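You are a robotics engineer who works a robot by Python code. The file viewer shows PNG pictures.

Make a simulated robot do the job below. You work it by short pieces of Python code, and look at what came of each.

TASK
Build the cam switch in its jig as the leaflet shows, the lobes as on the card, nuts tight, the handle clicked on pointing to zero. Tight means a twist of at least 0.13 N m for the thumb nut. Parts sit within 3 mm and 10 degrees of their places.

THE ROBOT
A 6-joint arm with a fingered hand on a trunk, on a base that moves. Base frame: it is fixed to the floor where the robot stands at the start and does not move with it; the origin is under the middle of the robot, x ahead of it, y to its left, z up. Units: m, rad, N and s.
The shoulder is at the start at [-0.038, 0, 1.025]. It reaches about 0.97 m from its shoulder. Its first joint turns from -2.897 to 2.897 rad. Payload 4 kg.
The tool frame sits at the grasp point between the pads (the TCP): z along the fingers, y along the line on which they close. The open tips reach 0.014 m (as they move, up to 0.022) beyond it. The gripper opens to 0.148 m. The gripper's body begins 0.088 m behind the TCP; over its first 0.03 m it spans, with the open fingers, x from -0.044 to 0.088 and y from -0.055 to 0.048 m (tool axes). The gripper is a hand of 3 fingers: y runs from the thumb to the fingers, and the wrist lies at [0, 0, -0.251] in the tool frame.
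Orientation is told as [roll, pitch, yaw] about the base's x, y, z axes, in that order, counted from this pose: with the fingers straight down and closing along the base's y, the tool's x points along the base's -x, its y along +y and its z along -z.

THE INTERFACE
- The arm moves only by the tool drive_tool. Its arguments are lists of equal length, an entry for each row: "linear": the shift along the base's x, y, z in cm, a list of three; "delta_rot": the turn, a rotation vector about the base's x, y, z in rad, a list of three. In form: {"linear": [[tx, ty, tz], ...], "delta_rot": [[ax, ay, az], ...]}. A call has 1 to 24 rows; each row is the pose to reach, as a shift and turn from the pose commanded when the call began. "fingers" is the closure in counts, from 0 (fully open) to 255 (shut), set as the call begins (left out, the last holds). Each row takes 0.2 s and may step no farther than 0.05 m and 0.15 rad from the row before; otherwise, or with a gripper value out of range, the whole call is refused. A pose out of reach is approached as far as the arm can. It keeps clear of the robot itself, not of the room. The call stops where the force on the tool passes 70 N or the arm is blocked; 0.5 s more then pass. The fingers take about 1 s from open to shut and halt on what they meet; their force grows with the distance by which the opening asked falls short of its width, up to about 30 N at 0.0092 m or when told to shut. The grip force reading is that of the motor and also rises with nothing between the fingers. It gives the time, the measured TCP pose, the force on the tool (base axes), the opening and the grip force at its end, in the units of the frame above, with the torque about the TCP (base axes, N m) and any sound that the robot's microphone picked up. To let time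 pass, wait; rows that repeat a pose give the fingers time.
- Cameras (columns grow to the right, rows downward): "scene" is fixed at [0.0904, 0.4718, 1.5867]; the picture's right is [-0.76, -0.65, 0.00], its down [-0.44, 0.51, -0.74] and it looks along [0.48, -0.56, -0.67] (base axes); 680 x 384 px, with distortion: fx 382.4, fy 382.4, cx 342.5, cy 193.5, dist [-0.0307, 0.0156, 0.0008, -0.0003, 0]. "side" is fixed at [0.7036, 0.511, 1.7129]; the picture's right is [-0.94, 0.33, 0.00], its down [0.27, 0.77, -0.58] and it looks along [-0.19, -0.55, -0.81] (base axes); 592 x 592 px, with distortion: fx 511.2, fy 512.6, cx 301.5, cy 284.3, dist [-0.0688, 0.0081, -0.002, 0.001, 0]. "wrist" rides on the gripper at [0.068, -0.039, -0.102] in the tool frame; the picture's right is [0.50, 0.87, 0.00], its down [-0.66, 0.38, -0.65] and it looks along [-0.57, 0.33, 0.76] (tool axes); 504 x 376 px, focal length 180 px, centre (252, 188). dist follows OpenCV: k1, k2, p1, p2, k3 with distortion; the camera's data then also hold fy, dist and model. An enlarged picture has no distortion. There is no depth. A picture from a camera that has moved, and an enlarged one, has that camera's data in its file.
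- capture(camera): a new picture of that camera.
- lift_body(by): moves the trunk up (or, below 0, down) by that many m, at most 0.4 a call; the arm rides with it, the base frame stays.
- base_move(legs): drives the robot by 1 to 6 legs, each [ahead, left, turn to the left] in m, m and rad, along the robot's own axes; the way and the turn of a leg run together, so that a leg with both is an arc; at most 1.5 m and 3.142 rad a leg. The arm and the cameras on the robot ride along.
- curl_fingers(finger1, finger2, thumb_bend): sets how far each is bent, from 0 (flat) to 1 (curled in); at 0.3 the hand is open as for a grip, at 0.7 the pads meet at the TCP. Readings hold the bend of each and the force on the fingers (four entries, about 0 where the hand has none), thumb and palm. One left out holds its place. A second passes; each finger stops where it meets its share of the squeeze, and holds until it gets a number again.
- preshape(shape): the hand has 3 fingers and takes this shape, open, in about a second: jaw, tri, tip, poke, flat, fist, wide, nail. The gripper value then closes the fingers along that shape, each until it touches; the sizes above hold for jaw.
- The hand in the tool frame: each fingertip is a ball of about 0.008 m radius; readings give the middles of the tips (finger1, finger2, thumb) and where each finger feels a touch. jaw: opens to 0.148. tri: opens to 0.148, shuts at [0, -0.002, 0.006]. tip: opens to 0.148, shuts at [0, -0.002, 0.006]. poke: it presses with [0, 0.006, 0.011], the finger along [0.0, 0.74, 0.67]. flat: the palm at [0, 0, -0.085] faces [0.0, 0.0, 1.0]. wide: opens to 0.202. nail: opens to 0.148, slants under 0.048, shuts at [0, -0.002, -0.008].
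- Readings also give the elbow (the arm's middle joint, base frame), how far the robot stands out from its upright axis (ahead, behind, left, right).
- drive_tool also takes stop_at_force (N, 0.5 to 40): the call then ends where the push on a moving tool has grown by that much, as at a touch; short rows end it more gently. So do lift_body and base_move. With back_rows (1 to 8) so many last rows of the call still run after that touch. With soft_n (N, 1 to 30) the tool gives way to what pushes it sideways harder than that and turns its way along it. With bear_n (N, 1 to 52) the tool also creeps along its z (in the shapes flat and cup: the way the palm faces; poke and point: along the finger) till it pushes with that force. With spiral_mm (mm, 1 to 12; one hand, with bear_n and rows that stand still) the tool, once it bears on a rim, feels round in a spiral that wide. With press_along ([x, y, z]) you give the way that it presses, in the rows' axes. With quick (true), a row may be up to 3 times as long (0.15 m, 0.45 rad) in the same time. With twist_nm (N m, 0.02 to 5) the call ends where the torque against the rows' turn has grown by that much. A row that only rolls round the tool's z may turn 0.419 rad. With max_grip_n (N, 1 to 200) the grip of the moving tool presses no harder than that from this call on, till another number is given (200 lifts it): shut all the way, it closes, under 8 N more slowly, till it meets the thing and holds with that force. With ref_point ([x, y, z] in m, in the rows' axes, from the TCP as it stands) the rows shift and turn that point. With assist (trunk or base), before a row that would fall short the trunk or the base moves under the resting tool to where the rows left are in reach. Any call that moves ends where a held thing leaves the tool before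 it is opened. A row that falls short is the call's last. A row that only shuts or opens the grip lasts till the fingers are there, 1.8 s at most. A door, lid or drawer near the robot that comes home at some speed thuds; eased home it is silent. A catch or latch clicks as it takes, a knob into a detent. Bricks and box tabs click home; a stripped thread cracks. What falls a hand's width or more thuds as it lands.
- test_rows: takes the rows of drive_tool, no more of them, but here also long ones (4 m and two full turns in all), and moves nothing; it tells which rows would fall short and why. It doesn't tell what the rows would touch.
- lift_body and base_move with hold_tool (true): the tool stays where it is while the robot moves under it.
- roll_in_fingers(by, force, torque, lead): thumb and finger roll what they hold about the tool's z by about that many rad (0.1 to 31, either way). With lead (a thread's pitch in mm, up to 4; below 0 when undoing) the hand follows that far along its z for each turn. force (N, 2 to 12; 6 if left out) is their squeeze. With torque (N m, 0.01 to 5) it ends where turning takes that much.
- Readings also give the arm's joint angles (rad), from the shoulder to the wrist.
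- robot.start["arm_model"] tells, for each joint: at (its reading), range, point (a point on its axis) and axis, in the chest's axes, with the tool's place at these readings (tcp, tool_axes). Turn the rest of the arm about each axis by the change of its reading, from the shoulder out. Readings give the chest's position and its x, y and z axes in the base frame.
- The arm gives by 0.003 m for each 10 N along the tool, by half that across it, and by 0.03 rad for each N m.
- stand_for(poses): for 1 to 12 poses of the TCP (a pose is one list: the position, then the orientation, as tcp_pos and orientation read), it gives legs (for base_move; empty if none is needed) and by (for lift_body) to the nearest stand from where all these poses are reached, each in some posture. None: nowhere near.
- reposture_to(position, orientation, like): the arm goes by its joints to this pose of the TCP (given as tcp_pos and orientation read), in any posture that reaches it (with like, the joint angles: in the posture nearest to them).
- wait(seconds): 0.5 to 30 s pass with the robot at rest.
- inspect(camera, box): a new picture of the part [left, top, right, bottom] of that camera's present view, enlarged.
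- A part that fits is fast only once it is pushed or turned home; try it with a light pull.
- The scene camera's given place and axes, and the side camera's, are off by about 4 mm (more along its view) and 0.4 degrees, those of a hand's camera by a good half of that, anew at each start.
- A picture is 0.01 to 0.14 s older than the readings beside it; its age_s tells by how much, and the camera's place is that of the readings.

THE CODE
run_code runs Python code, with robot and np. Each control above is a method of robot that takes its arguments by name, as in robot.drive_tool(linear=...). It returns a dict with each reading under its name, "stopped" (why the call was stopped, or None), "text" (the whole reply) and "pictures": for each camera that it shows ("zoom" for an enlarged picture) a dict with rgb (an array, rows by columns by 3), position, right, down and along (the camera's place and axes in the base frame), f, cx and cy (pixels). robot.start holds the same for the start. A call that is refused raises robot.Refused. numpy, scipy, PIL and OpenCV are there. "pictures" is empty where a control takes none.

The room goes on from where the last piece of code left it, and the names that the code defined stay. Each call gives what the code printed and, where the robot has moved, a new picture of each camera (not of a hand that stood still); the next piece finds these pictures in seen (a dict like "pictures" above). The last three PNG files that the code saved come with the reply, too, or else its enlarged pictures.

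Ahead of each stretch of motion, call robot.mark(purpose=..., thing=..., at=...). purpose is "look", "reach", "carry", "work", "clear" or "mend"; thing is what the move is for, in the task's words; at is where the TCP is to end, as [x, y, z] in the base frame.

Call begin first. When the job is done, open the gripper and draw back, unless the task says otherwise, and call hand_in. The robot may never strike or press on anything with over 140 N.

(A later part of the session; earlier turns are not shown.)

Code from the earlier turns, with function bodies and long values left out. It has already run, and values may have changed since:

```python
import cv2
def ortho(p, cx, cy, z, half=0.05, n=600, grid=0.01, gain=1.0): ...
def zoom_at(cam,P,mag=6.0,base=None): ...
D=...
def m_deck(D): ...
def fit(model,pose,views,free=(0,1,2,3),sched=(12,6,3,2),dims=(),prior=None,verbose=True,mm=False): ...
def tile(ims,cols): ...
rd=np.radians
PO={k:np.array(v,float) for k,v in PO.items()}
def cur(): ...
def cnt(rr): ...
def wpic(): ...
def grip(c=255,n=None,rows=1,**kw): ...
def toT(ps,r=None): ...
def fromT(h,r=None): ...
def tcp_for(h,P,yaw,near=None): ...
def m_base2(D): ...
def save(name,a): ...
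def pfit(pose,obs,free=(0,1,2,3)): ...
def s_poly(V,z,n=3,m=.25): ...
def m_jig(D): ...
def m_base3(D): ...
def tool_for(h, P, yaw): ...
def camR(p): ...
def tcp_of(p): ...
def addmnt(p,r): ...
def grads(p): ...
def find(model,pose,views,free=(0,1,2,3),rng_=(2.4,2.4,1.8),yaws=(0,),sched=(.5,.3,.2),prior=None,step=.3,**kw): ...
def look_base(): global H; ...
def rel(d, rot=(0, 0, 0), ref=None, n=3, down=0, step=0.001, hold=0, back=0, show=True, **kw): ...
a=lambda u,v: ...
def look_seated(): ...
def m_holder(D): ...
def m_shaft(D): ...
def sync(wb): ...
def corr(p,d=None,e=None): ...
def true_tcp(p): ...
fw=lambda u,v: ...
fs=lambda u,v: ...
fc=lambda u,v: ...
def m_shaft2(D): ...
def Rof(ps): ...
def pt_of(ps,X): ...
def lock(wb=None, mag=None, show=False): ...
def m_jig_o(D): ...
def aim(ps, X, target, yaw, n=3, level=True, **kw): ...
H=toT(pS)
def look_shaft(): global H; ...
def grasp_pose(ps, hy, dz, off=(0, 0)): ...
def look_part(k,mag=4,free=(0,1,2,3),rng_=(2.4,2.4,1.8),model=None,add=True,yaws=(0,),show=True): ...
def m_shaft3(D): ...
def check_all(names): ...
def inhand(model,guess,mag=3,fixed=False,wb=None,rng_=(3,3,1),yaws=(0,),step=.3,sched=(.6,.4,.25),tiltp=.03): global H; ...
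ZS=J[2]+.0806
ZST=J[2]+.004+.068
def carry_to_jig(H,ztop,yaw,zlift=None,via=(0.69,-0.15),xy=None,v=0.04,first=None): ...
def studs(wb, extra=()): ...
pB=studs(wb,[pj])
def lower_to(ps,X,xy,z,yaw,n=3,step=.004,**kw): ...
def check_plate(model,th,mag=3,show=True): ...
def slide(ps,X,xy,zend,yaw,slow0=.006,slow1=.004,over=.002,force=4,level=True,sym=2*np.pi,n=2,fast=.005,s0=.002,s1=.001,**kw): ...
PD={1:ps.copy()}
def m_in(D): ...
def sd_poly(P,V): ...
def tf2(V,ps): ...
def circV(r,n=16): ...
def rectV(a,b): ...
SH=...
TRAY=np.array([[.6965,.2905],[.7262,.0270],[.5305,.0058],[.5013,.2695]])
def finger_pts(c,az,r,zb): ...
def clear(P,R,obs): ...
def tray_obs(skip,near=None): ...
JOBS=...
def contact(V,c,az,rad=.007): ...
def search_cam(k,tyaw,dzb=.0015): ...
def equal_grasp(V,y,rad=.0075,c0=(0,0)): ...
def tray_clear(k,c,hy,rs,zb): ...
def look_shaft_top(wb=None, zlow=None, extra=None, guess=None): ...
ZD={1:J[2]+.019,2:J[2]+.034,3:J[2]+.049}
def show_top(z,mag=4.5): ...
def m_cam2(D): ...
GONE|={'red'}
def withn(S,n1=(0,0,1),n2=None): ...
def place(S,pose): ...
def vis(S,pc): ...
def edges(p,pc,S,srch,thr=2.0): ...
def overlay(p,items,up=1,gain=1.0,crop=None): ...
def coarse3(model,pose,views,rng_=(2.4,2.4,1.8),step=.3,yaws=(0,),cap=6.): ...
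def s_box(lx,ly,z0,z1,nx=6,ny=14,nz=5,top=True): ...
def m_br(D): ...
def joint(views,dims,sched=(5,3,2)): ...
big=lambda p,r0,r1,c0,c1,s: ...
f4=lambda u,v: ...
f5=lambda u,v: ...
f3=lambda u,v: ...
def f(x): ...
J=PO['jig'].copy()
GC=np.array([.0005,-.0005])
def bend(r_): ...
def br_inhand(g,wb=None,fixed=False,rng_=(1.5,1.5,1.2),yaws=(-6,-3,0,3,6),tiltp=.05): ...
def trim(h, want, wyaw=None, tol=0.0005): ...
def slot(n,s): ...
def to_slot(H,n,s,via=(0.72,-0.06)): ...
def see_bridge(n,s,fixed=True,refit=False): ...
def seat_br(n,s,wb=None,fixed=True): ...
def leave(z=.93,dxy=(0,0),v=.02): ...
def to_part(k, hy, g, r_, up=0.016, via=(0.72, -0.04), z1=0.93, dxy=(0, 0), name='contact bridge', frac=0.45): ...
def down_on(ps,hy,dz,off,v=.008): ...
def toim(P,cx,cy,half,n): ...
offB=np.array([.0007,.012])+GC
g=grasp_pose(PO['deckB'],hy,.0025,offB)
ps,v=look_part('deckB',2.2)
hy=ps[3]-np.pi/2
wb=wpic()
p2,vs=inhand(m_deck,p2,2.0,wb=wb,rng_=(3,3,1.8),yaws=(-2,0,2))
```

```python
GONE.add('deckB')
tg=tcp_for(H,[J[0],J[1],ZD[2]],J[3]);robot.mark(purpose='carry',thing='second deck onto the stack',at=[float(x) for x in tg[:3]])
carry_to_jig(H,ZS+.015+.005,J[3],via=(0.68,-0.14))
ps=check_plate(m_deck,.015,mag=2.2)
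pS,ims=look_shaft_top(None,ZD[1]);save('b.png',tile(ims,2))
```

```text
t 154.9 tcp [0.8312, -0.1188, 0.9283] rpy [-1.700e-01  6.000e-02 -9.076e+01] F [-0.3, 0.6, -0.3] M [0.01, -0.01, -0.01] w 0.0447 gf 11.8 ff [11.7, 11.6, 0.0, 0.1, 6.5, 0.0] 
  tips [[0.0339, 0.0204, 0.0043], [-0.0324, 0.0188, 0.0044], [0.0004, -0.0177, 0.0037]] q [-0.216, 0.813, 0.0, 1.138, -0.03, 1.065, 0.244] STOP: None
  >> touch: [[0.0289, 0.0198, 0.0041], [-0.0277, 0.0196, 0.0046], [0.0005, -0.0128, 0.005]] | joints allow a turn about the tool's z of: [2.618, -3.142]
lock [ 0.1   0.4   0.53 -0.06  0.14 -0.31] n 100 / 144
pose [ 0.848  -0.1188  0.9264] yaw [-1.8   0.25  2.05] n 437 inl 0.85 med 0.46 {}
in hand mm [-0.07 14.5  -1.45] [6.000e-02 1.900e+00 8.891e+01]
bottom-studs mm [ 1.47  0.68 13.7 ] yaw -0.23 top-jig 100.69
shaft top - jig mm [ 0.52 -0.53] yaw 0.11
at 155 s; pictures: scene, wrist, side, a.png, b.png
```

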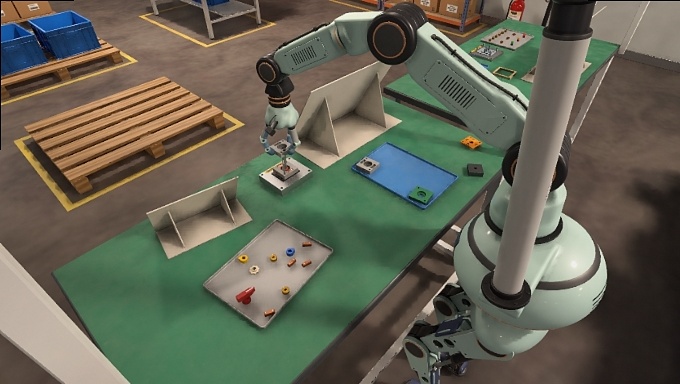

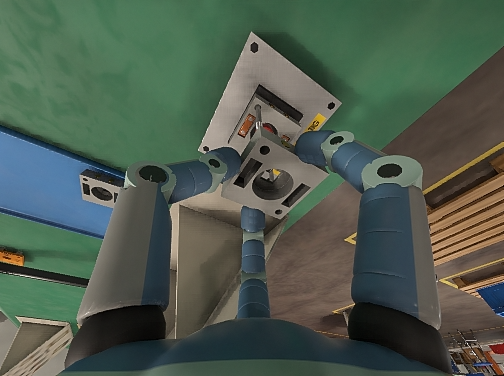

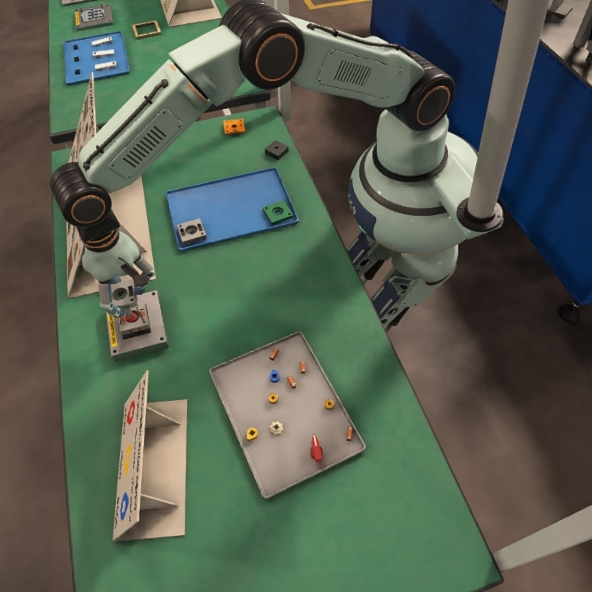

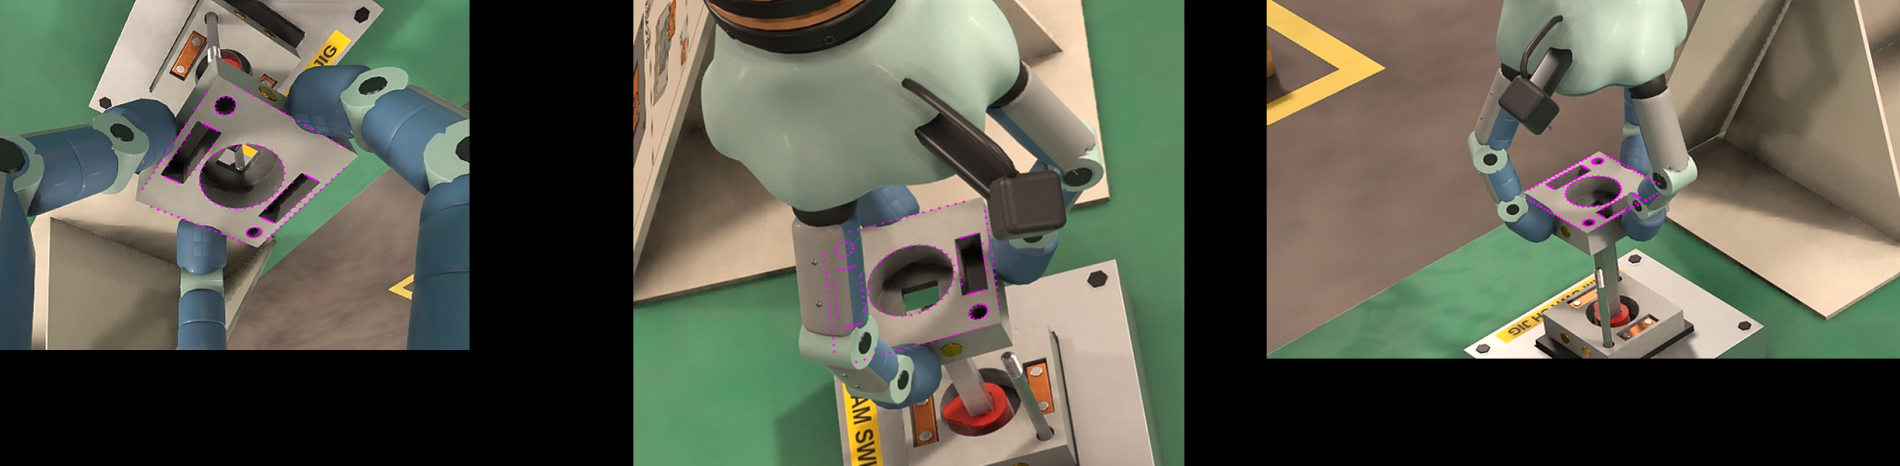

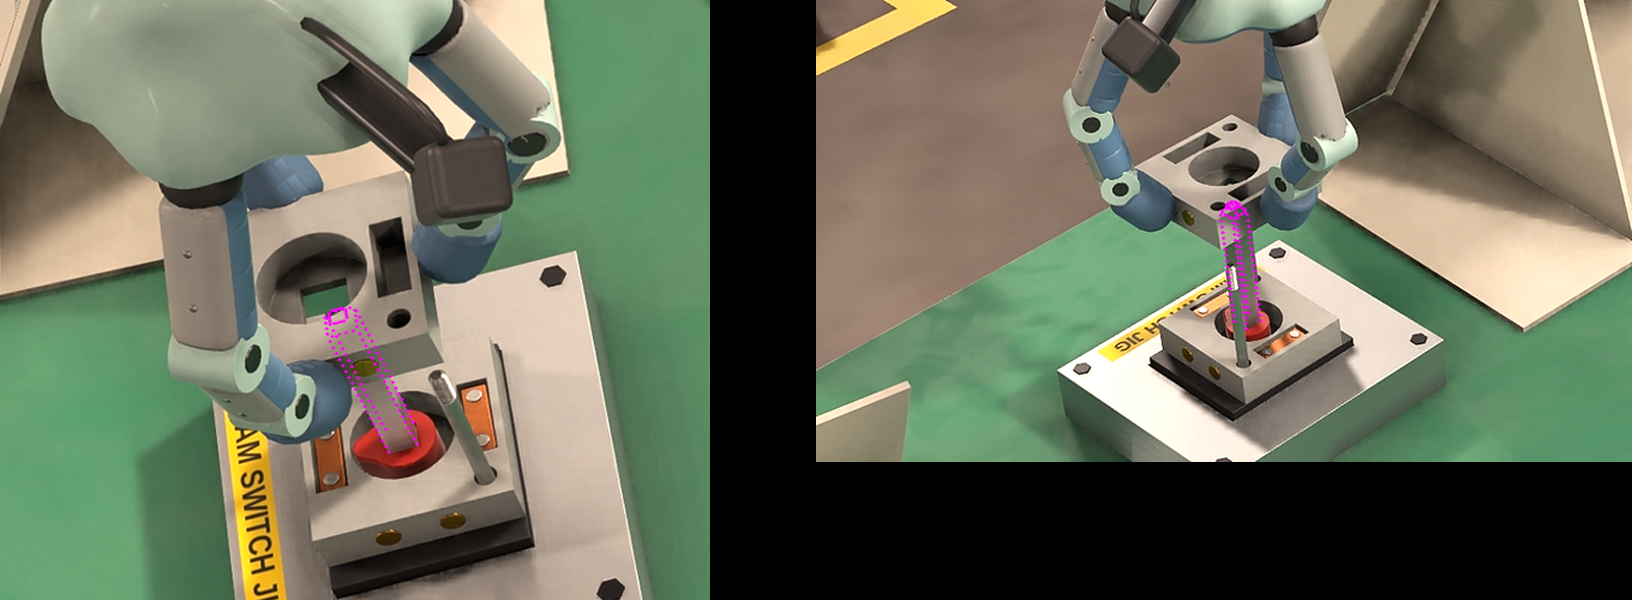

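```python
lower_to(ps,[0,0,-.015],pB[:2],ZST+.0018,pB[3],n=2,step=.003,stop_at_force=4)
ps=check_plate(m_deck,.015,mag=2.2)
```

```text
shift mm [-1.47 -0.68 -0.5 ] turn deg [-0.24 -2.05  0.23]
t 156.6 tcp [0.8303, -0.118, 0.9149] rpy [  1.83  -0.4  -90.7 ] F [0.3, 0.6, -0.7] M [0.02, 0.01, 0.03] w 0.0437 gf 11.9 ff [12.0, 12.0, 0.0, 0.0, 5.2, 0.1] 
  tips [[0.0347, 0.0203, 0.0062], [-0.0324, 0.0188, 0.0044], [-0.0009, -0.0186, 0.0051]] q [-0.222, 0.799, 0.0, 1.206, -0.052, 0.977, 0.265] STOP: None
  >> touch: [[0.0292, 0.0196, 0.0055], [-0.0268, 0.0189, 0.0041], [-0.0002, -0.0135, 0.0051]] | joints allow a turn about the tool's z of: [2.618, -3.142]
lock [-0.22 -0.01  0.29 -0.11  0.08  0.07] n 96 / 144
pose [ 0.8459 -0.1193  0.9136] yaw [-1.69 -0.44 -0.71] n 439 inl 0.94 med 0.35 {}
in hand mm [ 0.04 14.59 -1.89] [-0.13  1.04 89.09]
bottom-studs mm [ 0.08 -0.02  0.9 ] yaw -0.12 top-jig 87.89
at 157 s; pictures: scene, wrist, side, a.png
```

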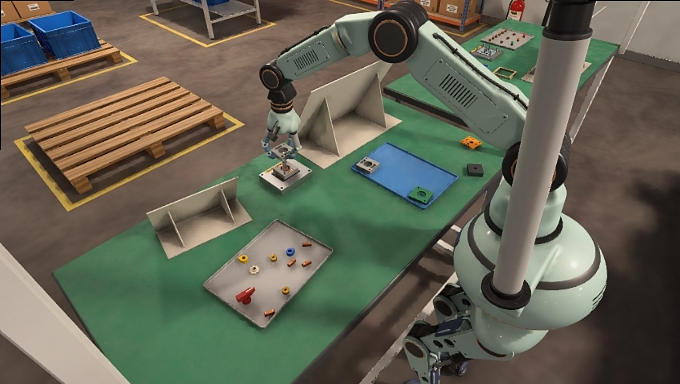

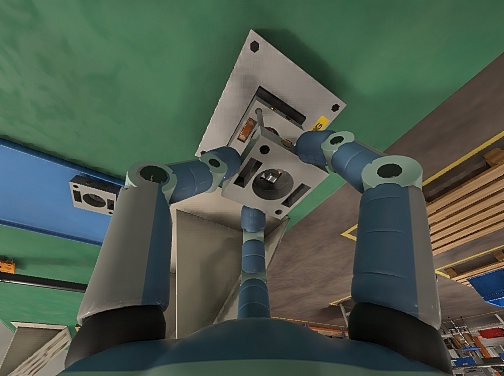

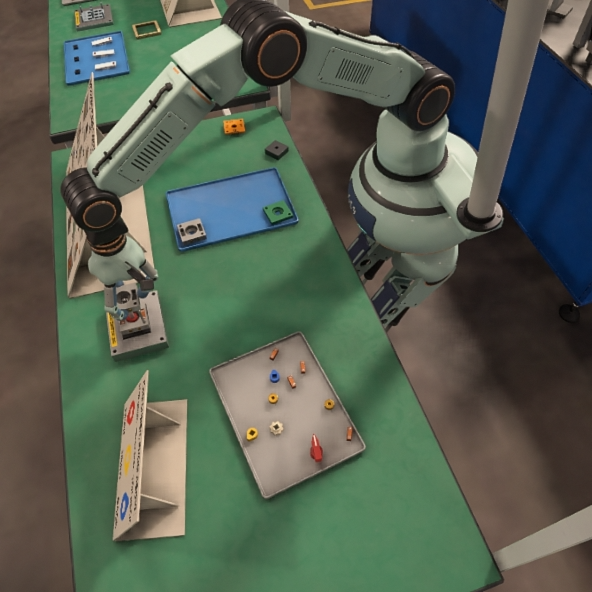

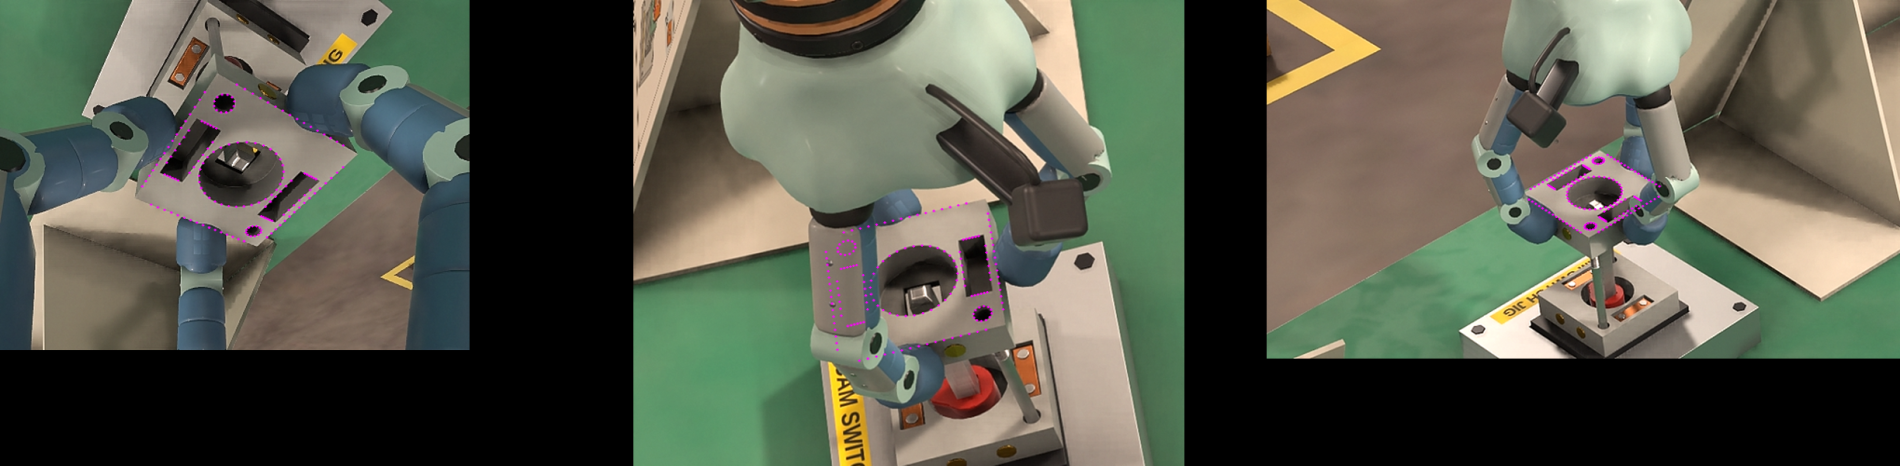

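```python
slide(ps,[0,0,-.015],pB[:2],ZD[1],pB[3],sym=np.pi,n=1,slow0=.006,slow1=.003,over=.003)
ps=check_plate(m_deck,.015,mag=2.2)
```

```text
shift mm [-0.08  0.02  0.  ] turn [0.44 0.71 0.12] down 53.9
t 161.3 tcp [0.8309, -0.1173, 0.8615] rpy [  1.26   0.23 -90.3 ] F [-0.1, 0.5, 1.2] M [0.0, 0.03, 0.0] w 0.0437 gf 11.5 ff [12.3, 12.5, 0.1, 0.1, 3.7, 0.1] 
  tips [[0.0337, 0.0197, 0.0056], [-0.0324, 0.0188, 0.0044], [-0.0009, -0.0186, 0.0051]] q [-0.215, 0.888, 0.0, 1.197, -0.038, 0.904, 0.246] STOP: stopped in row 20: the force on the tool changed by as much as was asked; the commanded pose now lies on the row's line, as far along as the tool got
  >> touch: [[0.0292, 0.0198, 0.005], [-0.0263, 0.0184, 0.0043], [0.0007, -0.0129, 0.0045]] | joints allow a turn about the tool's z of: [2.618, -3.142] | stopped in row 20: the force on the tool changed by as much as was asked; the commanded pose now lies on the row's line, as far along as the tool got
lock [-0.28 -0.63 -0.15 -0.05  0.04 -0.05] n 84 / 144
pose [ 0.8466 -0.1189  0.86  ] yaw [-1.45  0.03 -0.04] n 389 inl 0.89 med 0.49 {}
in hand mm [-0.03 14.63 -1.54] [-0.16  1.25 88.98]
bottom-studs mm [  0.59   0.56 -52.73] yaw 0.11 top-jig 34.27
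at 161 s; pictures: scene, wrist, side, a.png
```

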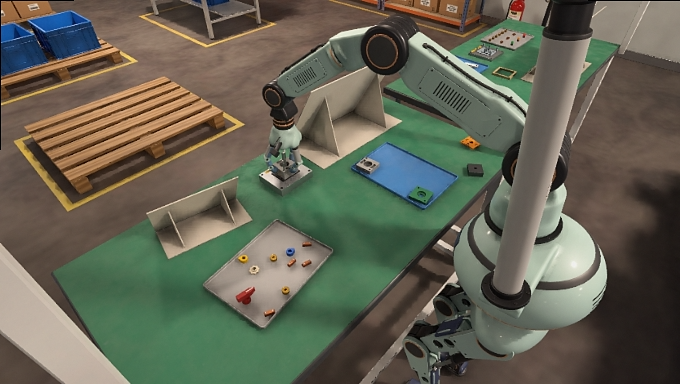

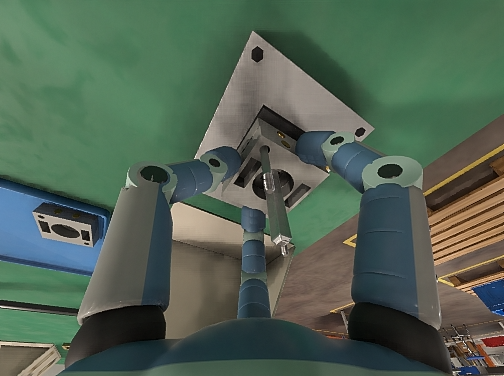

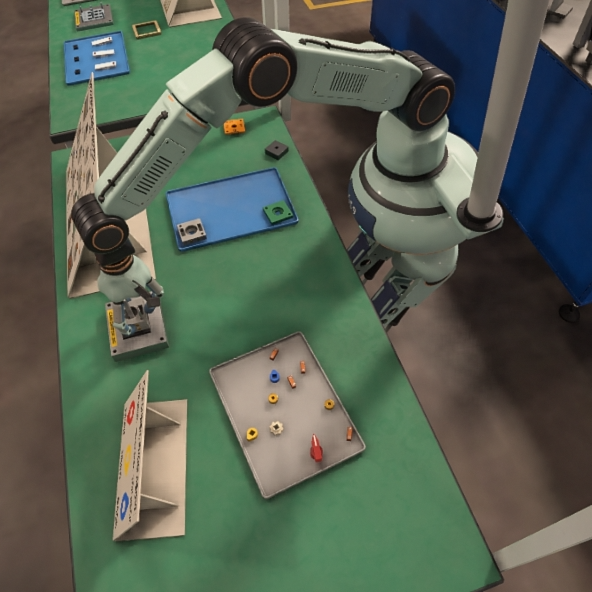

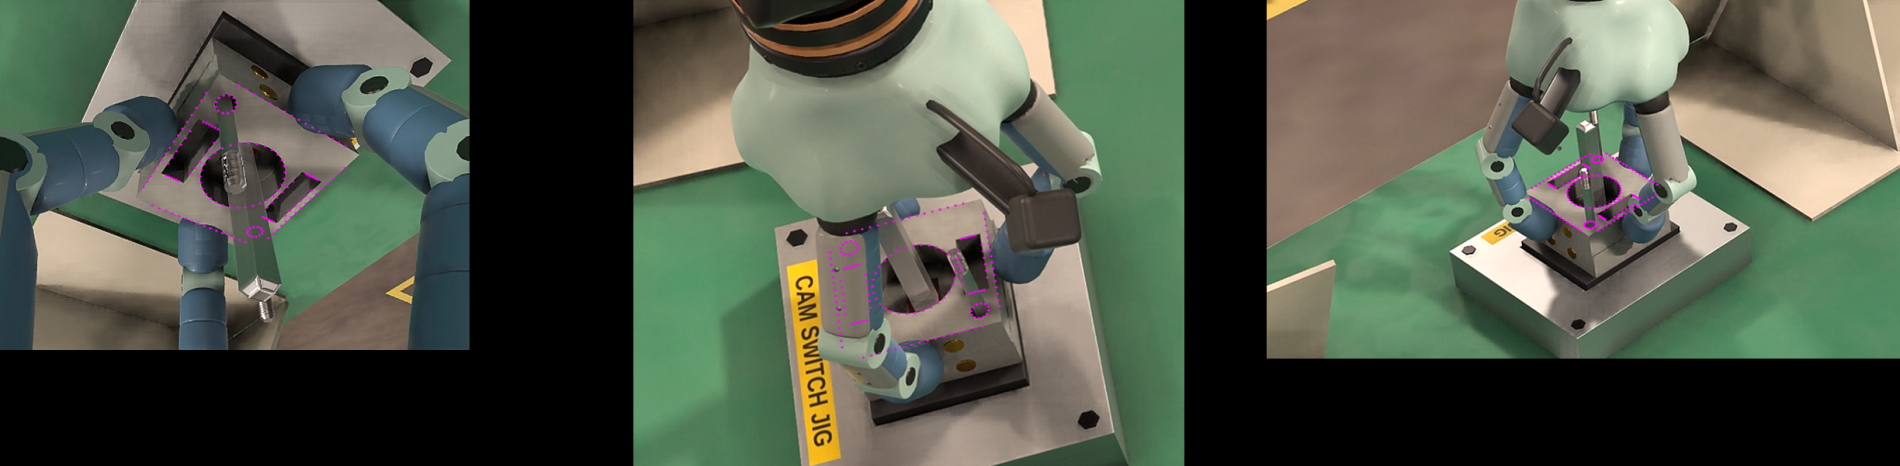

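```python
robot.mark(purpose='clear',thing='second deck',at=[0.831,-0.117,0.93])
grip(cnt(.046))
wb,pj=lock();vs=[zoom_at('wrist',ps[:3],2.5,wb),zoom_at('side',ps[:3]),zoom_at('scene',ps[:3])]
PD[2]=fit(m_deck,ps[:4],vs,sched=(.8,.5,.3),mm=True);print((PD[2]-J)*1e3)
print(SH['yellow'].round(4))
v=zoom_at('side',[0.64,0.17,.812],3.5)
im=ortho(v,0.64,0.16,.815,half=.11,n=1000,grid=.02,gain=1.3)
cv2.polylines(im,[toim(TRAY,.64,.16,.11,1000)],True,(255,0,255),1)
for k in SH:
    if k not in GONE: cv2.polylines(im,[toim(tf2(SH[k],PO[k]),.64,.16,.11,1000)],True,(255,0,0),1)
save('a.png',im)
```

```text
t 162.7 tcp [0.831, -0.1173, 0.8612] rpy [  1.26   0.23 -90.3 ] F [0.6, 0.1, -0.7] M [0.01, 0.02, -0.02] w 0.0767 gf 0.1 ff [0.0, 0.0, 0.0, 0.0, 0.0, 0.0] 
  tips [[0.0419, 0.0246, 0.006], [-0.0399, 0.0226, 0.0068], [-0.0002, -0.0453, 0.0059]] q [-0.215, 0.888, 0.0, 1.199, -0.037, 0.904, 0.246] STOP: None
  >> mean force: [0.09, 0.16, 0.32] | joints allow a turn about the tool's z of: [2.618, -3.142]
lock [-0.25 -0.6  -0.09 -0.14  0.33 -0.14] n 101 / 144
pose [ 0.8467 -0.1189  0.86  ] yaw [-1.64] n 395 inl 0.93 med 0.43 {}
[ 0.4168145   0.26293771 34.30717081 -1.50121106]
[[ 0.014   0.    ]
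 [ 0.0136  0.0017]
 [ 0.0064  0.0071]
 [ 0.0048  0.0082]
 [ 0.0029  0.009 ]
 [ 0.001   0.0094]
 [-0.001   0.0094]
 [-0.0029  0.009 ]
 [-0.0047  0.0082]
 [-0.0064  0.0071]
 [-0.0077  0.0056]
 [-0.0087  0.0039]
 [-0.0093  0.002 ]
 [-0.0095  0.    ]
 [-0.0093 -0.002 ]
 [-0.0087 -0.0039]
 [-0.0077 -0.0056]
 [-0.0064 -0.0071]
 [-0.0048 -0.0082]
 [-0.0029 -0.009 ]
 [-0.001  -0.0094]
 [ 0.001  -0.0094]
 [ 0.0029 -0.009 ]
 [ 0.0048 -0.0082]
 [ 0.0064 -0.0071]
 [ 0.0136 -0.0017]]
at 163 s; pictures: scene, wrist, side, a.png
```

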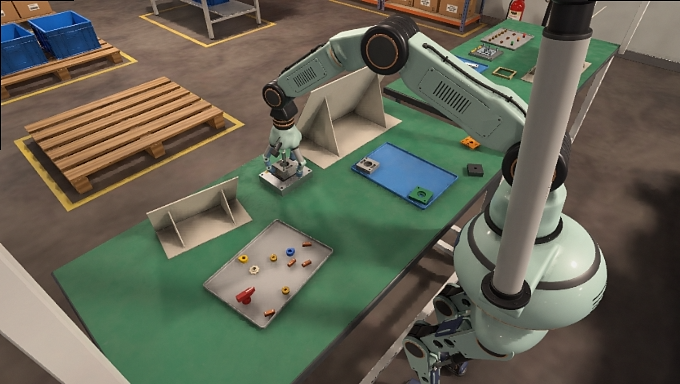

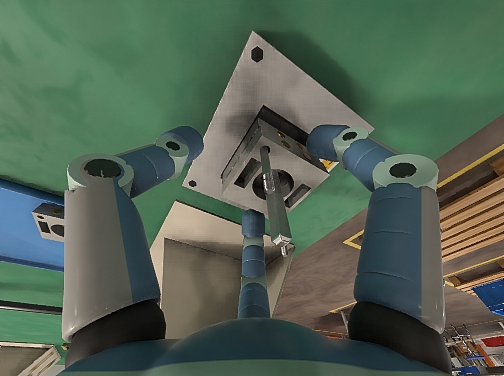

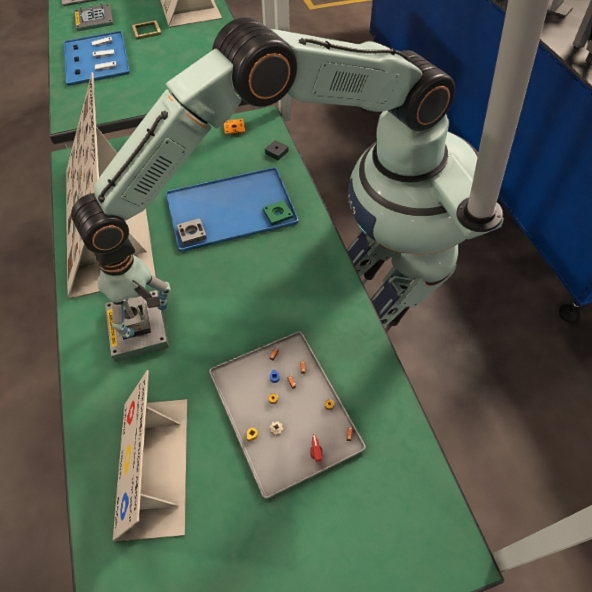

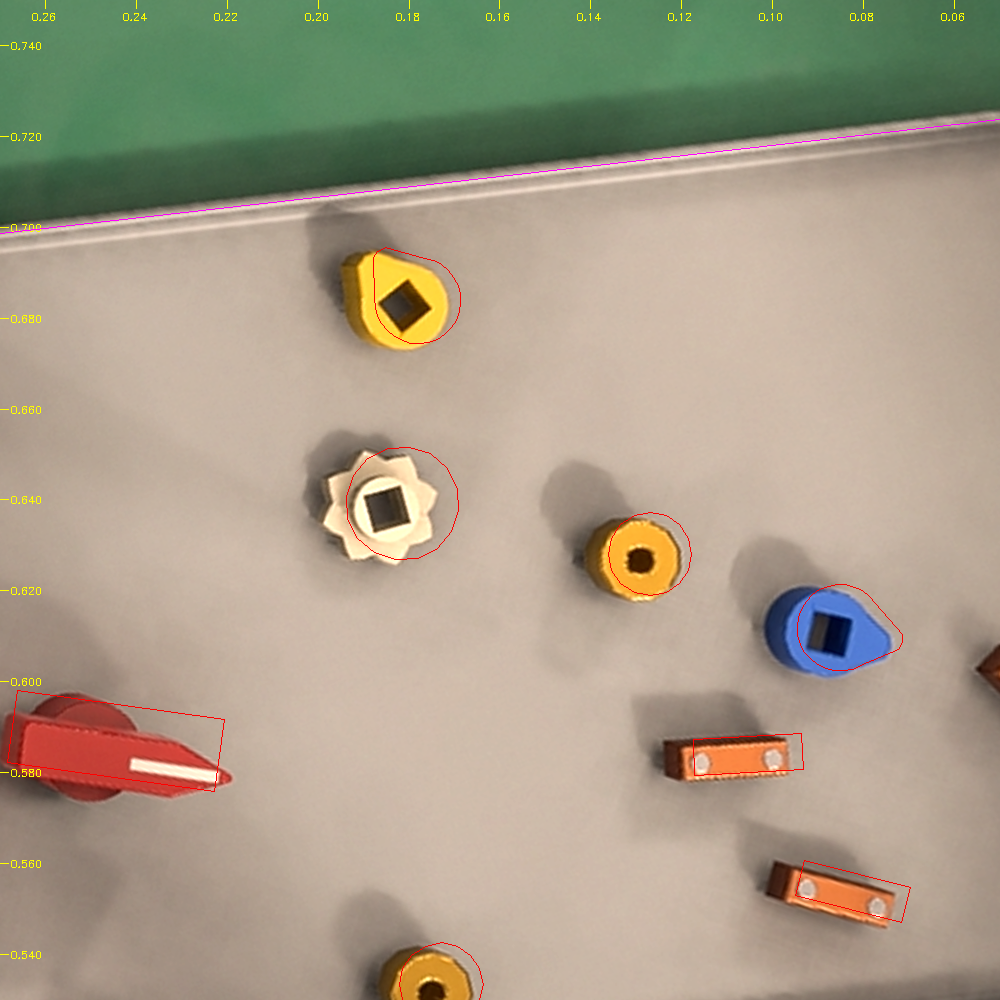

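```python
print(JOBS[:2])
o=search_cam('yellow',rd(90))
for x in o[:14]: print(x)
for hy in range(20,80,6):
    print(hy,[(float(a),b) for a,b in tray_clear('yellow',PO['yellow'][:2],rd(hy),[.0205]*3,.8138)], [contact(SH['yellow'],np.zeros(2),rd(hy-90-38.8+120*i)) for i in range(3)][1])
```

```text
[('stud1', array([[ 0.0235    , -0.021     ],
       [ 0.0233097 , -0.02004329],
       [ 0.02276777, -0.01923223],
       [ 0.02195671, -0.0186903 ],
       [ 0.021     , -0.0185    ],
       [ 0.02004329, -0.0186903 ],
       [ 0.01923223, -0.01923223],
       [ 0.0186903 , -0.02004329],
       [ 0.0185    , -0.021     ],
       [ 0.0186903 , -0.02195671],
       [ 0.01923223, -0.02276777],
       [ 0.02004329, -0.0233097 ],
       [ 0.021     , -0.0235    ],
       [ 0.02195671, -0.0233097 ],
       [ 0.02276777, -0.02276777],
       [ 0.0233097 , -0.02195671]]), 1.0, False), ('stud2', array([[-0.0185    ,  0.021     ],
       [-0.0186903 ,  0.02195671],
       [-0.01923223,  0.02276777],
       [-0.02004329,  0.0233097 ],
       [-0.021     ,  0.0235    ],
       [-0.02195671,  0.0233097 ],
       [-0.02276777,  0.02276777],
       [-0.0233097 ,  0.02195671],
       [-0.0235    ,  0.021     ],
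       [-0.0233097 ,  0.02004329],
       [-0.02276777,  0.01923223],
       [-0.02195671,  0.0186903 ],
       [-0.021     ,  0.0185    ],
       [-0.02004329,  0.0186903 ],
       [-0.01923223,  0.01923223],
       [-0.0186903 ,  0.02004329]]), 1.0, False)]
(np.float64(-0.8), 20, [-4.0, -2.0], 'jig 0.4 tray -0.8 star, all at ro -6.6', [(np.float64(24.2), 22), (np.float64(14.0), 13), (np.float64(13.2), -14)])
(np.float64(-0.8), 24, [-2.0, -4.0], 'jig 0.8 tray -0.8 rim, all at ro -3.5', [(np.float64(23.4), 9), (np.float64(16.4), 18), (np.float64(12.0), -6)])
(np.float64(-0.8), 28, [2.0, -4.0], 'jig 0.5 tray -0.8 rim, all at ro -1.1', [(np.float64(19.8), 3), (np.float64(20.0), 8), (np.float64(12.4), 7)])
(np.float64(-1.0), 24, [2.0, -2.0], 'jig 0.6 tray -1.0 star, all at ro -1.0', [(np.float64(18.8), 11), (np.float64(19.2), 4), (np.float64(14.4), 6)])
(np.float64(-1.1), 20, [-2.0, -2.0], 'jig 1.1 tray -1.1 star, all at ro -5.0', [(np.float64(22.6), 16), (np.float64(15.8), 10), (np.float64(14.0), -3)])
(np.float64(-1.3), 24, [6.0, 0.0], 'jig 0.4 tray -1.3 star, all at ro -3.6', [(np.float64(14.4), 13), (np.float64(20.8), -13), (np.float64(15.8), 18)])
(np.float64(-1.3), 32, [6.0, -4.0], 'jig 0.6 tray -1.3 rim, all at ro -6.7', [(np.float64(16.4), -7), (np.float64(23.6), 0), (np.float64(11.0), 22)])
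(np.float64(-1.4), 20, [4.0, 0.0], 'jig 1.2 tray -1.4 star, all at ro -2.7', [(np.float64(16.2), 14), (np.float64(19.2), -11), (np.float64(16.6), 11)])
(np.float64(-1.5), 20, [0.0, -2.0], 'jig 1.8 tray -1.5 rim, all at ro -3.2', [(np.float64(20.8), 10), (np.float64(17.6), 7), (np.float64(14.4), -2)])
(np.float64(-1.5), 24, [0.0, -4.0], 'jig 1.6 tray -1.5 rim, all at ro -1.9', [(np.float64(21.6), 3), (np.float64(18.4), 11), (np.float64(12.4), 3)])
(np.float64(-1.5), 24, [4.0, -2.0], 'jig 1.4 tray -1.5 rim, all at ro -3.0', [(np.float64(17.2), 4), (np.float64(20.8), -6), (np.float64(14.2), 18)])
(np.float64(-1.5), 28, [4.0, -4.0], 'jig 1.4 tray -1.5 rim, all at ro -3.3', [(np.float64(18.0), -4), (np.float64(21.8), 2), (np.float64(12.0), 14)])
(np.float64(-1.6), 16, [6.0, 2.0], 'jig 1.4 tray -1.6 rim, all at ro -4.1', [(np.float64(13.8), 20), (np.float64(18.4), -22), (np.float64(19.0), 17)])
(np.float64(-1.6), 20, [2.0, 0.0], 'jig 0.6 tray -1.6 star, all at ro -1.7', [(np.float64(18.0), 20), (np.float64(17.8), -2), (np.float64(16.6), 10)])
20 [(-1.8, 'star'), (-1.2, 'rim'), (9.8, 'rim')] (np.float64(0.020600000000000236), np.float64(7.995785458595721))
26 [(-2.1, 'star'), (0.3, 'rim'), (7.4, 'rim')] (np.float64(0.02000000000000024), np.float64(20.228751594894675))
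32 [(-1.7, 'star'), (2.0, 'rim'), (5.1, 'rim')] (np.float64(0.019000000000000246), np.float64(30.299253995932464))
38 [(-1.0, 'star'), (4.1, 'rim'), (3.0, 'rim')] (np.float64(0.018000000000000252), np.float64(24.299253995932617))
44 [(0.1, 'star'), (6.3, 'rim'), (1.1, 'rim')] (np.float64(0.017200000000000257), np.float64(18.299253995932418))
50 [(2.0, 'star'), (8.7, 'rim'), (-0.5, 'rim')] (np.float64(0.01680000000000026), np.float64(12.299253995932444))
56 [(4.2, 'star'), (11.1, 'rim'), (-1.9, 'rim')] (np.float64(0.01640000000000026), np.float64(6.299253995932585))
62 [(6.6, 'star'), (13.4, 'rim'), (-3.1, 'rim')] (np.float64(0.01640000000000026), np.float64(0.8000000000000469))
68 [(9.2, 'star'), (15.7, 'rim'), (-4.0, 'rim')] (np.float64(0.01640000000000026), np.float64(-1.0963682642095474))
74 [(11.6, 'star'), (18.0, 'rim'), (-4.6, 'rim')] (np.float64(0.01640000000000026), np.float64(0.8000000000000851))
at 163 s; pictures: none, as the robot has not moved
```

```python
def minclear(k,c,hys,r_,zb):
    obs=tray_obs(k,c);return min(clear(*finger_pts(c,rd(h)+a,r_,zb),obs) for h in hys for a in rd(np.array([150,30,-90])))
y0=PO['yellow'].copy();out=[]
for dx in np.arange(-.02,.001,.002):
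    for dy in np.arange(-.03,.031,.003):
        c=y0[:2]+[dx,dy]
        for turn in (0,-15,15,-30,30):
            m=minclear('yellow',c,np.linspace(-72+turn,-36+turn,4),.021,.8138)
            m2=min(minclear('yellow',y0[:2]+u*np.array([dx,dy]),[-72+turn*u],.017,.8138) for u in(.33,.66))
            if min(m[0],m2[0])>.0015: out.append((round(np.hypot(dx,dy)*1e3,1),round(dx*1e3),round(dy*1e3),turn,round(m[0]*1e3,1),m[1],round(m2[0]*1e3,1),m2[1]))
out.sort();[print(x) for x in out[:14]]
for hy in (-76,-74,-72,-70): print(hy,equal_grasp(SH['yellow'],rd(hy-90-38.8)),[(float(a),b) for a,b in tray_clear('yellow',y0[:2],rd(hy),[.0205]*3,.8141)])
```

```text
(np.float64(15.6), -10, -12, 0, np.float64(1.6), 'rim', np.float64(2.7), 'star')
(np.float64(17.0), -12, -12, 0, np.float64(1.5), 'star', np.float64(2.1), 'star')
(np.float64(18.0), -10, -15, 0, np.float64(1.9), 'rim', np.float64(3.2), 'star')
(np.float64(19.7), -8, -18, -15, np.float64(2.5), 'rim', np.float64(2.7), 'star')
(np.float64(20.6), -10, -18, -15, np.float64(2.6), 'star', np.float64(2.2), 'star')
(np.float64(20.6), -10, -18, 0, np.float64(2.1), 'rim', np.float64(3.8), 'star')
(np.float64(21.4), -4, -21, -30, np.float64(1.9), 'star', np.float64(2.5), 'star')
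(np.float64(21.6), -12, -18, -15, np.float64(1.9), 'star', np.float64(1.7), 'star')
(np.float64(22.5), -8, -21, -15, np.float64(2.8), 'rim', np.float64(3.1), 'star')
(np.float64(23.3), -10, -21, -15, np.float64(4.1), 'rim', np.float64(2.8), 'star')
(np.float64(23.3), -10, -21, 0, np.float64(2.3), 'rim', np.float64(4.3), 'star')
(np.float64(24.1), -2, -24, -30, np.float64(1.6), 'rim', np.float64(3.4), 'star')
(np.float64(24.2), -12, -21, -15, np.float64(3.1), 'nut1', np.float64(2.4), 'star')
(np.float64(24.3), -4, -24, -30, np.float64(3.1), 'rim', np.float64(3.0), 'star')
-76 (array([0.00048631, 0.00033078]), np.float64(0.017274697549599025), np.float64(2.360091289066446e-12)) [(6.4, 'rim'), (1.3, 'rim'), (0.3, 'star')]
-74 (array([0.00035282, 0.00028244]), np.float64(0.017211102899880645), np.float64(1.7147741560030738e-12)) [(7.2, 'rim'), (0.7, 'rim'), (0.9, 'star')]
-72 (array([0.00026162, 0.00023442]), np.float64(0.01714333292177234), np.float64(2.6020852139652106e-15)) [(8.0, 'rim'), (0.2, 'rim'), (1.5, 'star')]
-70 (array([0.00020024, 0.0001803 ]), np.float64(0.017084348328124343), np.float64(5.204170427930421e-15)) [(8.8, 'rim'), (-0.3, 'rim'), (2.2, 'star')]
at 163 s; pictures: none, as the robot has not moved
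```

```python
hy=rd(-73);g=grasp_pose(PO['yellow'],hy,.001,GC)
to_part('yellow',hy,g,.0205,up=.015,via=(0.73,-0.02),name='yellow cam')
ps,v=look_part('yellow',4.5,model=m_cam2,yaws=(-3,0,3))
```

```text
t 166.4 tcp [0.683, 0.1802, 0.8351] rpy [-6.00e-02  0.00e+00 -7.34e+01] F [-0.4, -0.3, -1.4] M [0.02, 0.03, -0.01] w 0.0259 gf 0.0 ff [0.0, 0.0, 0.0, 0.0, 0.0, 0.0] 
  tips [[0.0165, 0.0096, 0.0057], [-0.018, 0.0107, 0.0056], [0.0005, -0.0196, 0.0063]] q [-0.733, 0.995, 0.0, 1.122, -0.11, 0.929, 0.508] STOP: None
  >> joints allow a turn about the tool's z of: [2.443, -3.491]
pose [0.6827 0.1788 0.8154] yaw [36.54] n 78 inl 0.83 med 0.96 {}
yellow seen - stored mm [-1.18  0.65  0.48] tcp(pic) [0.6838 0.1805 0.8348]
at 166 s; pictures: scene, wrist, side, a.png
```

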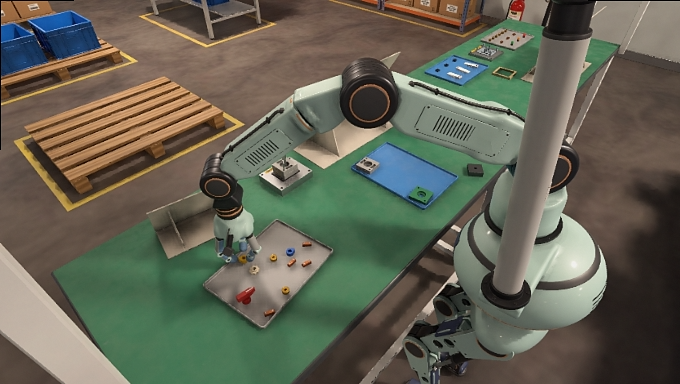

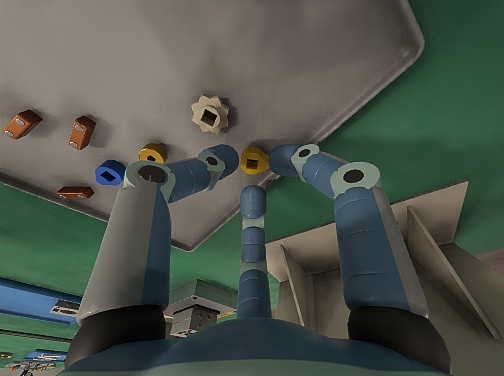

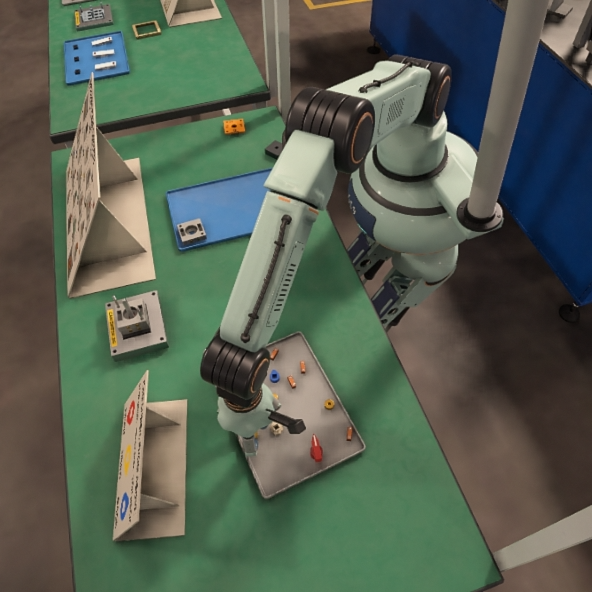

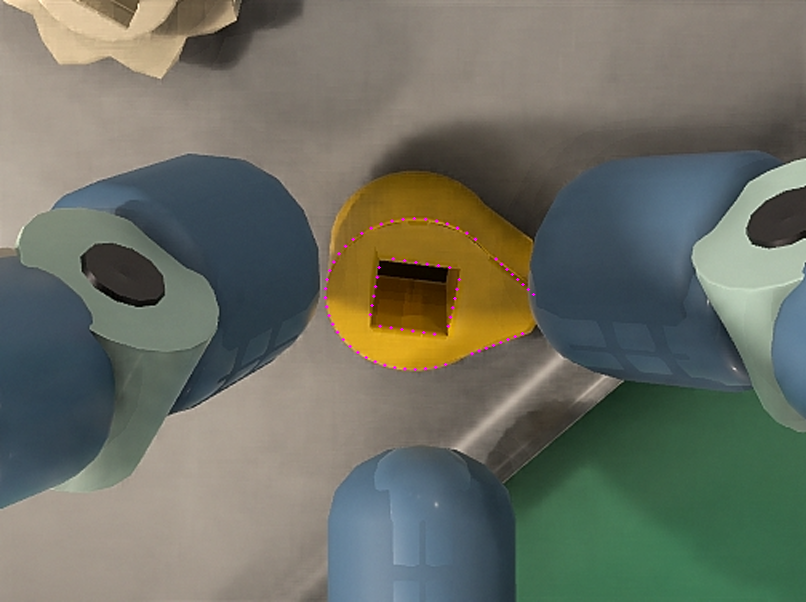

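```python
down_on(ps,hy,.0008,np.array(GC)+[.0005,-.0003])
wb=wpic();sync(wb)
p2,vs=inhand(m_cam2,ps,5,wb=wb,rng_=(2.1,2.1,1.8),yaws=(-4,0,4),sched=(.5,.3,.2),tiltp=.02)
save('a.png',overlay(vs[0],[place(m_cam2(D),p2)],1.6,1.3))
```

```text
t 167.2 tcp [0.6828, 0.1791, 0.8219] rpy [-6.000e-02  0.000e+00 -7.282e+01] F [-0.7, 0.0, -0.3] M [0.01, 0.02, -0.01] w 0.0259 gf 0.1 ff [0.0, 0.1, 0.1, 0.1, 0.0, 0.1] 
  tips [[0.0165, 0.0096, 0.0057], [-0.018, 0.0107, 0.0056], [0.0005, -0.0196, 0.0063]] q [-0.73, 1.016, 0.0, 1.124, -0.112, 0.906, 0.499] STOP: None
  >> joints allow a turn about the tool's z of: [2.443, -3.491]
pose [0.6815 0.1787 0.8167] yaw [37.63 -0.25 -1.28] n 79 inl 0.85 med 0.58 {}
in hand mm [ 0.14 -0.78 -5.81] [ -1.09  -0.82 110.62]
at 167 s; pictures: scene, wrist, side, a.png
```

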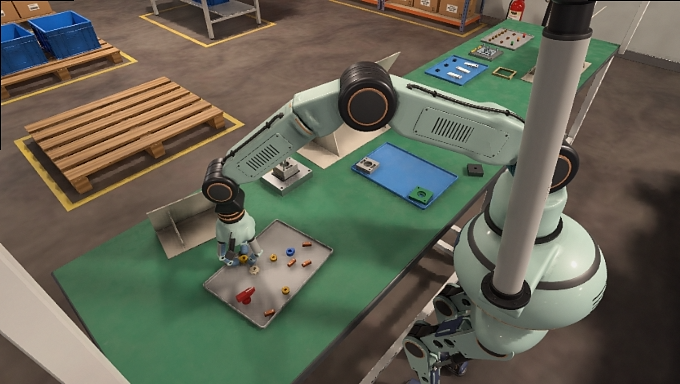

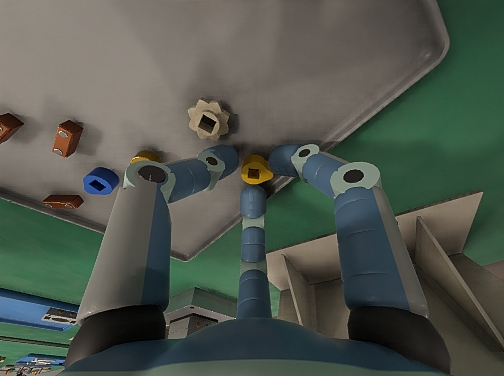

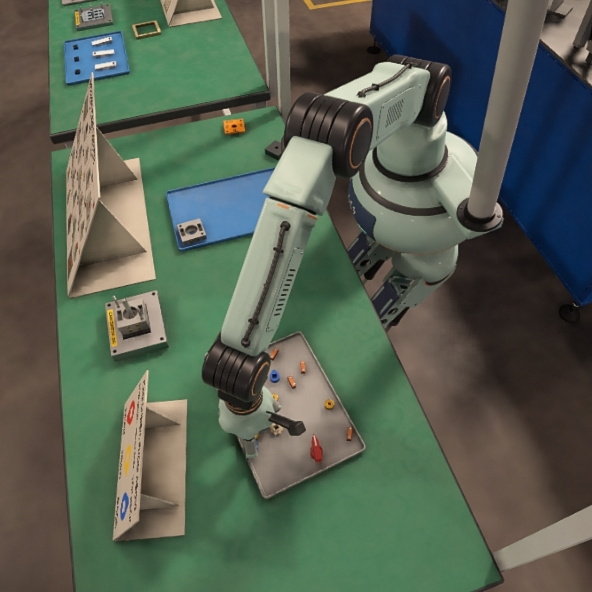

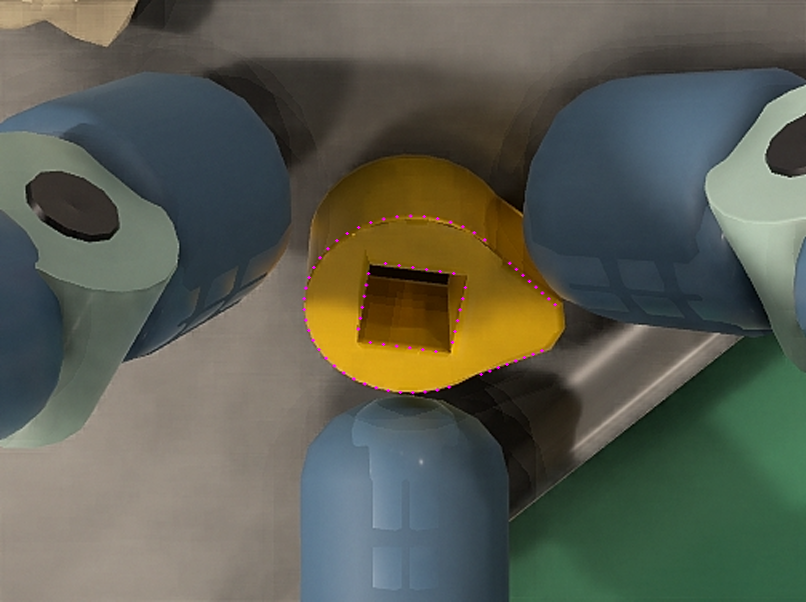

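```python
p,o=cur();robot.mark(purpose='work',thing='slide the yellow cam off the tray rim',at=[float(p[0]-.012),float(p[1]-.02),float(p[2])])
rel([-.012,-.0200,0],n=5,stop_at_force=5)
wb=wpic();sync(wb)
p2,vs=inhand(m_cam2,fromT(H),5,wb=wb,rng_=(3.6,3.6,.9),yaws=np.arange(-24,25,4),sched=(.5,.3,.2),tiltp=.02)
save('a.png',overlay(vs[0],[place(m_cam2(D),p2)],1.6,1.3))
```

```text
t 168.6 tcp [0.6718, 0.1587, 0.8192] rpy [-6.000e-02  0.000e+00 -7.282e+01] F [-0.1, 0.3, 0.1] M [0.0, -0.01, -0.01] w 0.0259 gf 0.0 ff [0.1, 0.0, 0.1, 0.0, 0.0, 0.0] 
  tips [[0.0165, 0.0096, 0.0057], [-0.018, 0.0107, 0.0056], [0.0005, -0.0196, 0.0063]] q [-0.717, 0.958, 0.0, 1.25, -0.117, 0.836, 0.496] STOP: None
  >> joints allow a turn about the tool's z of: [2.443, -3.491]
pose [0.6747 0.1562 0.8166] yaw [12.25  1.56 -1.05] n 40 inl 0.78 med 0.62 {}
in hand mm [ 2.33  1.04 -3.5 ] [ 1.23 -1.34 85.26]
at 169 s; pictures: scene, wrist, side, a.png
```

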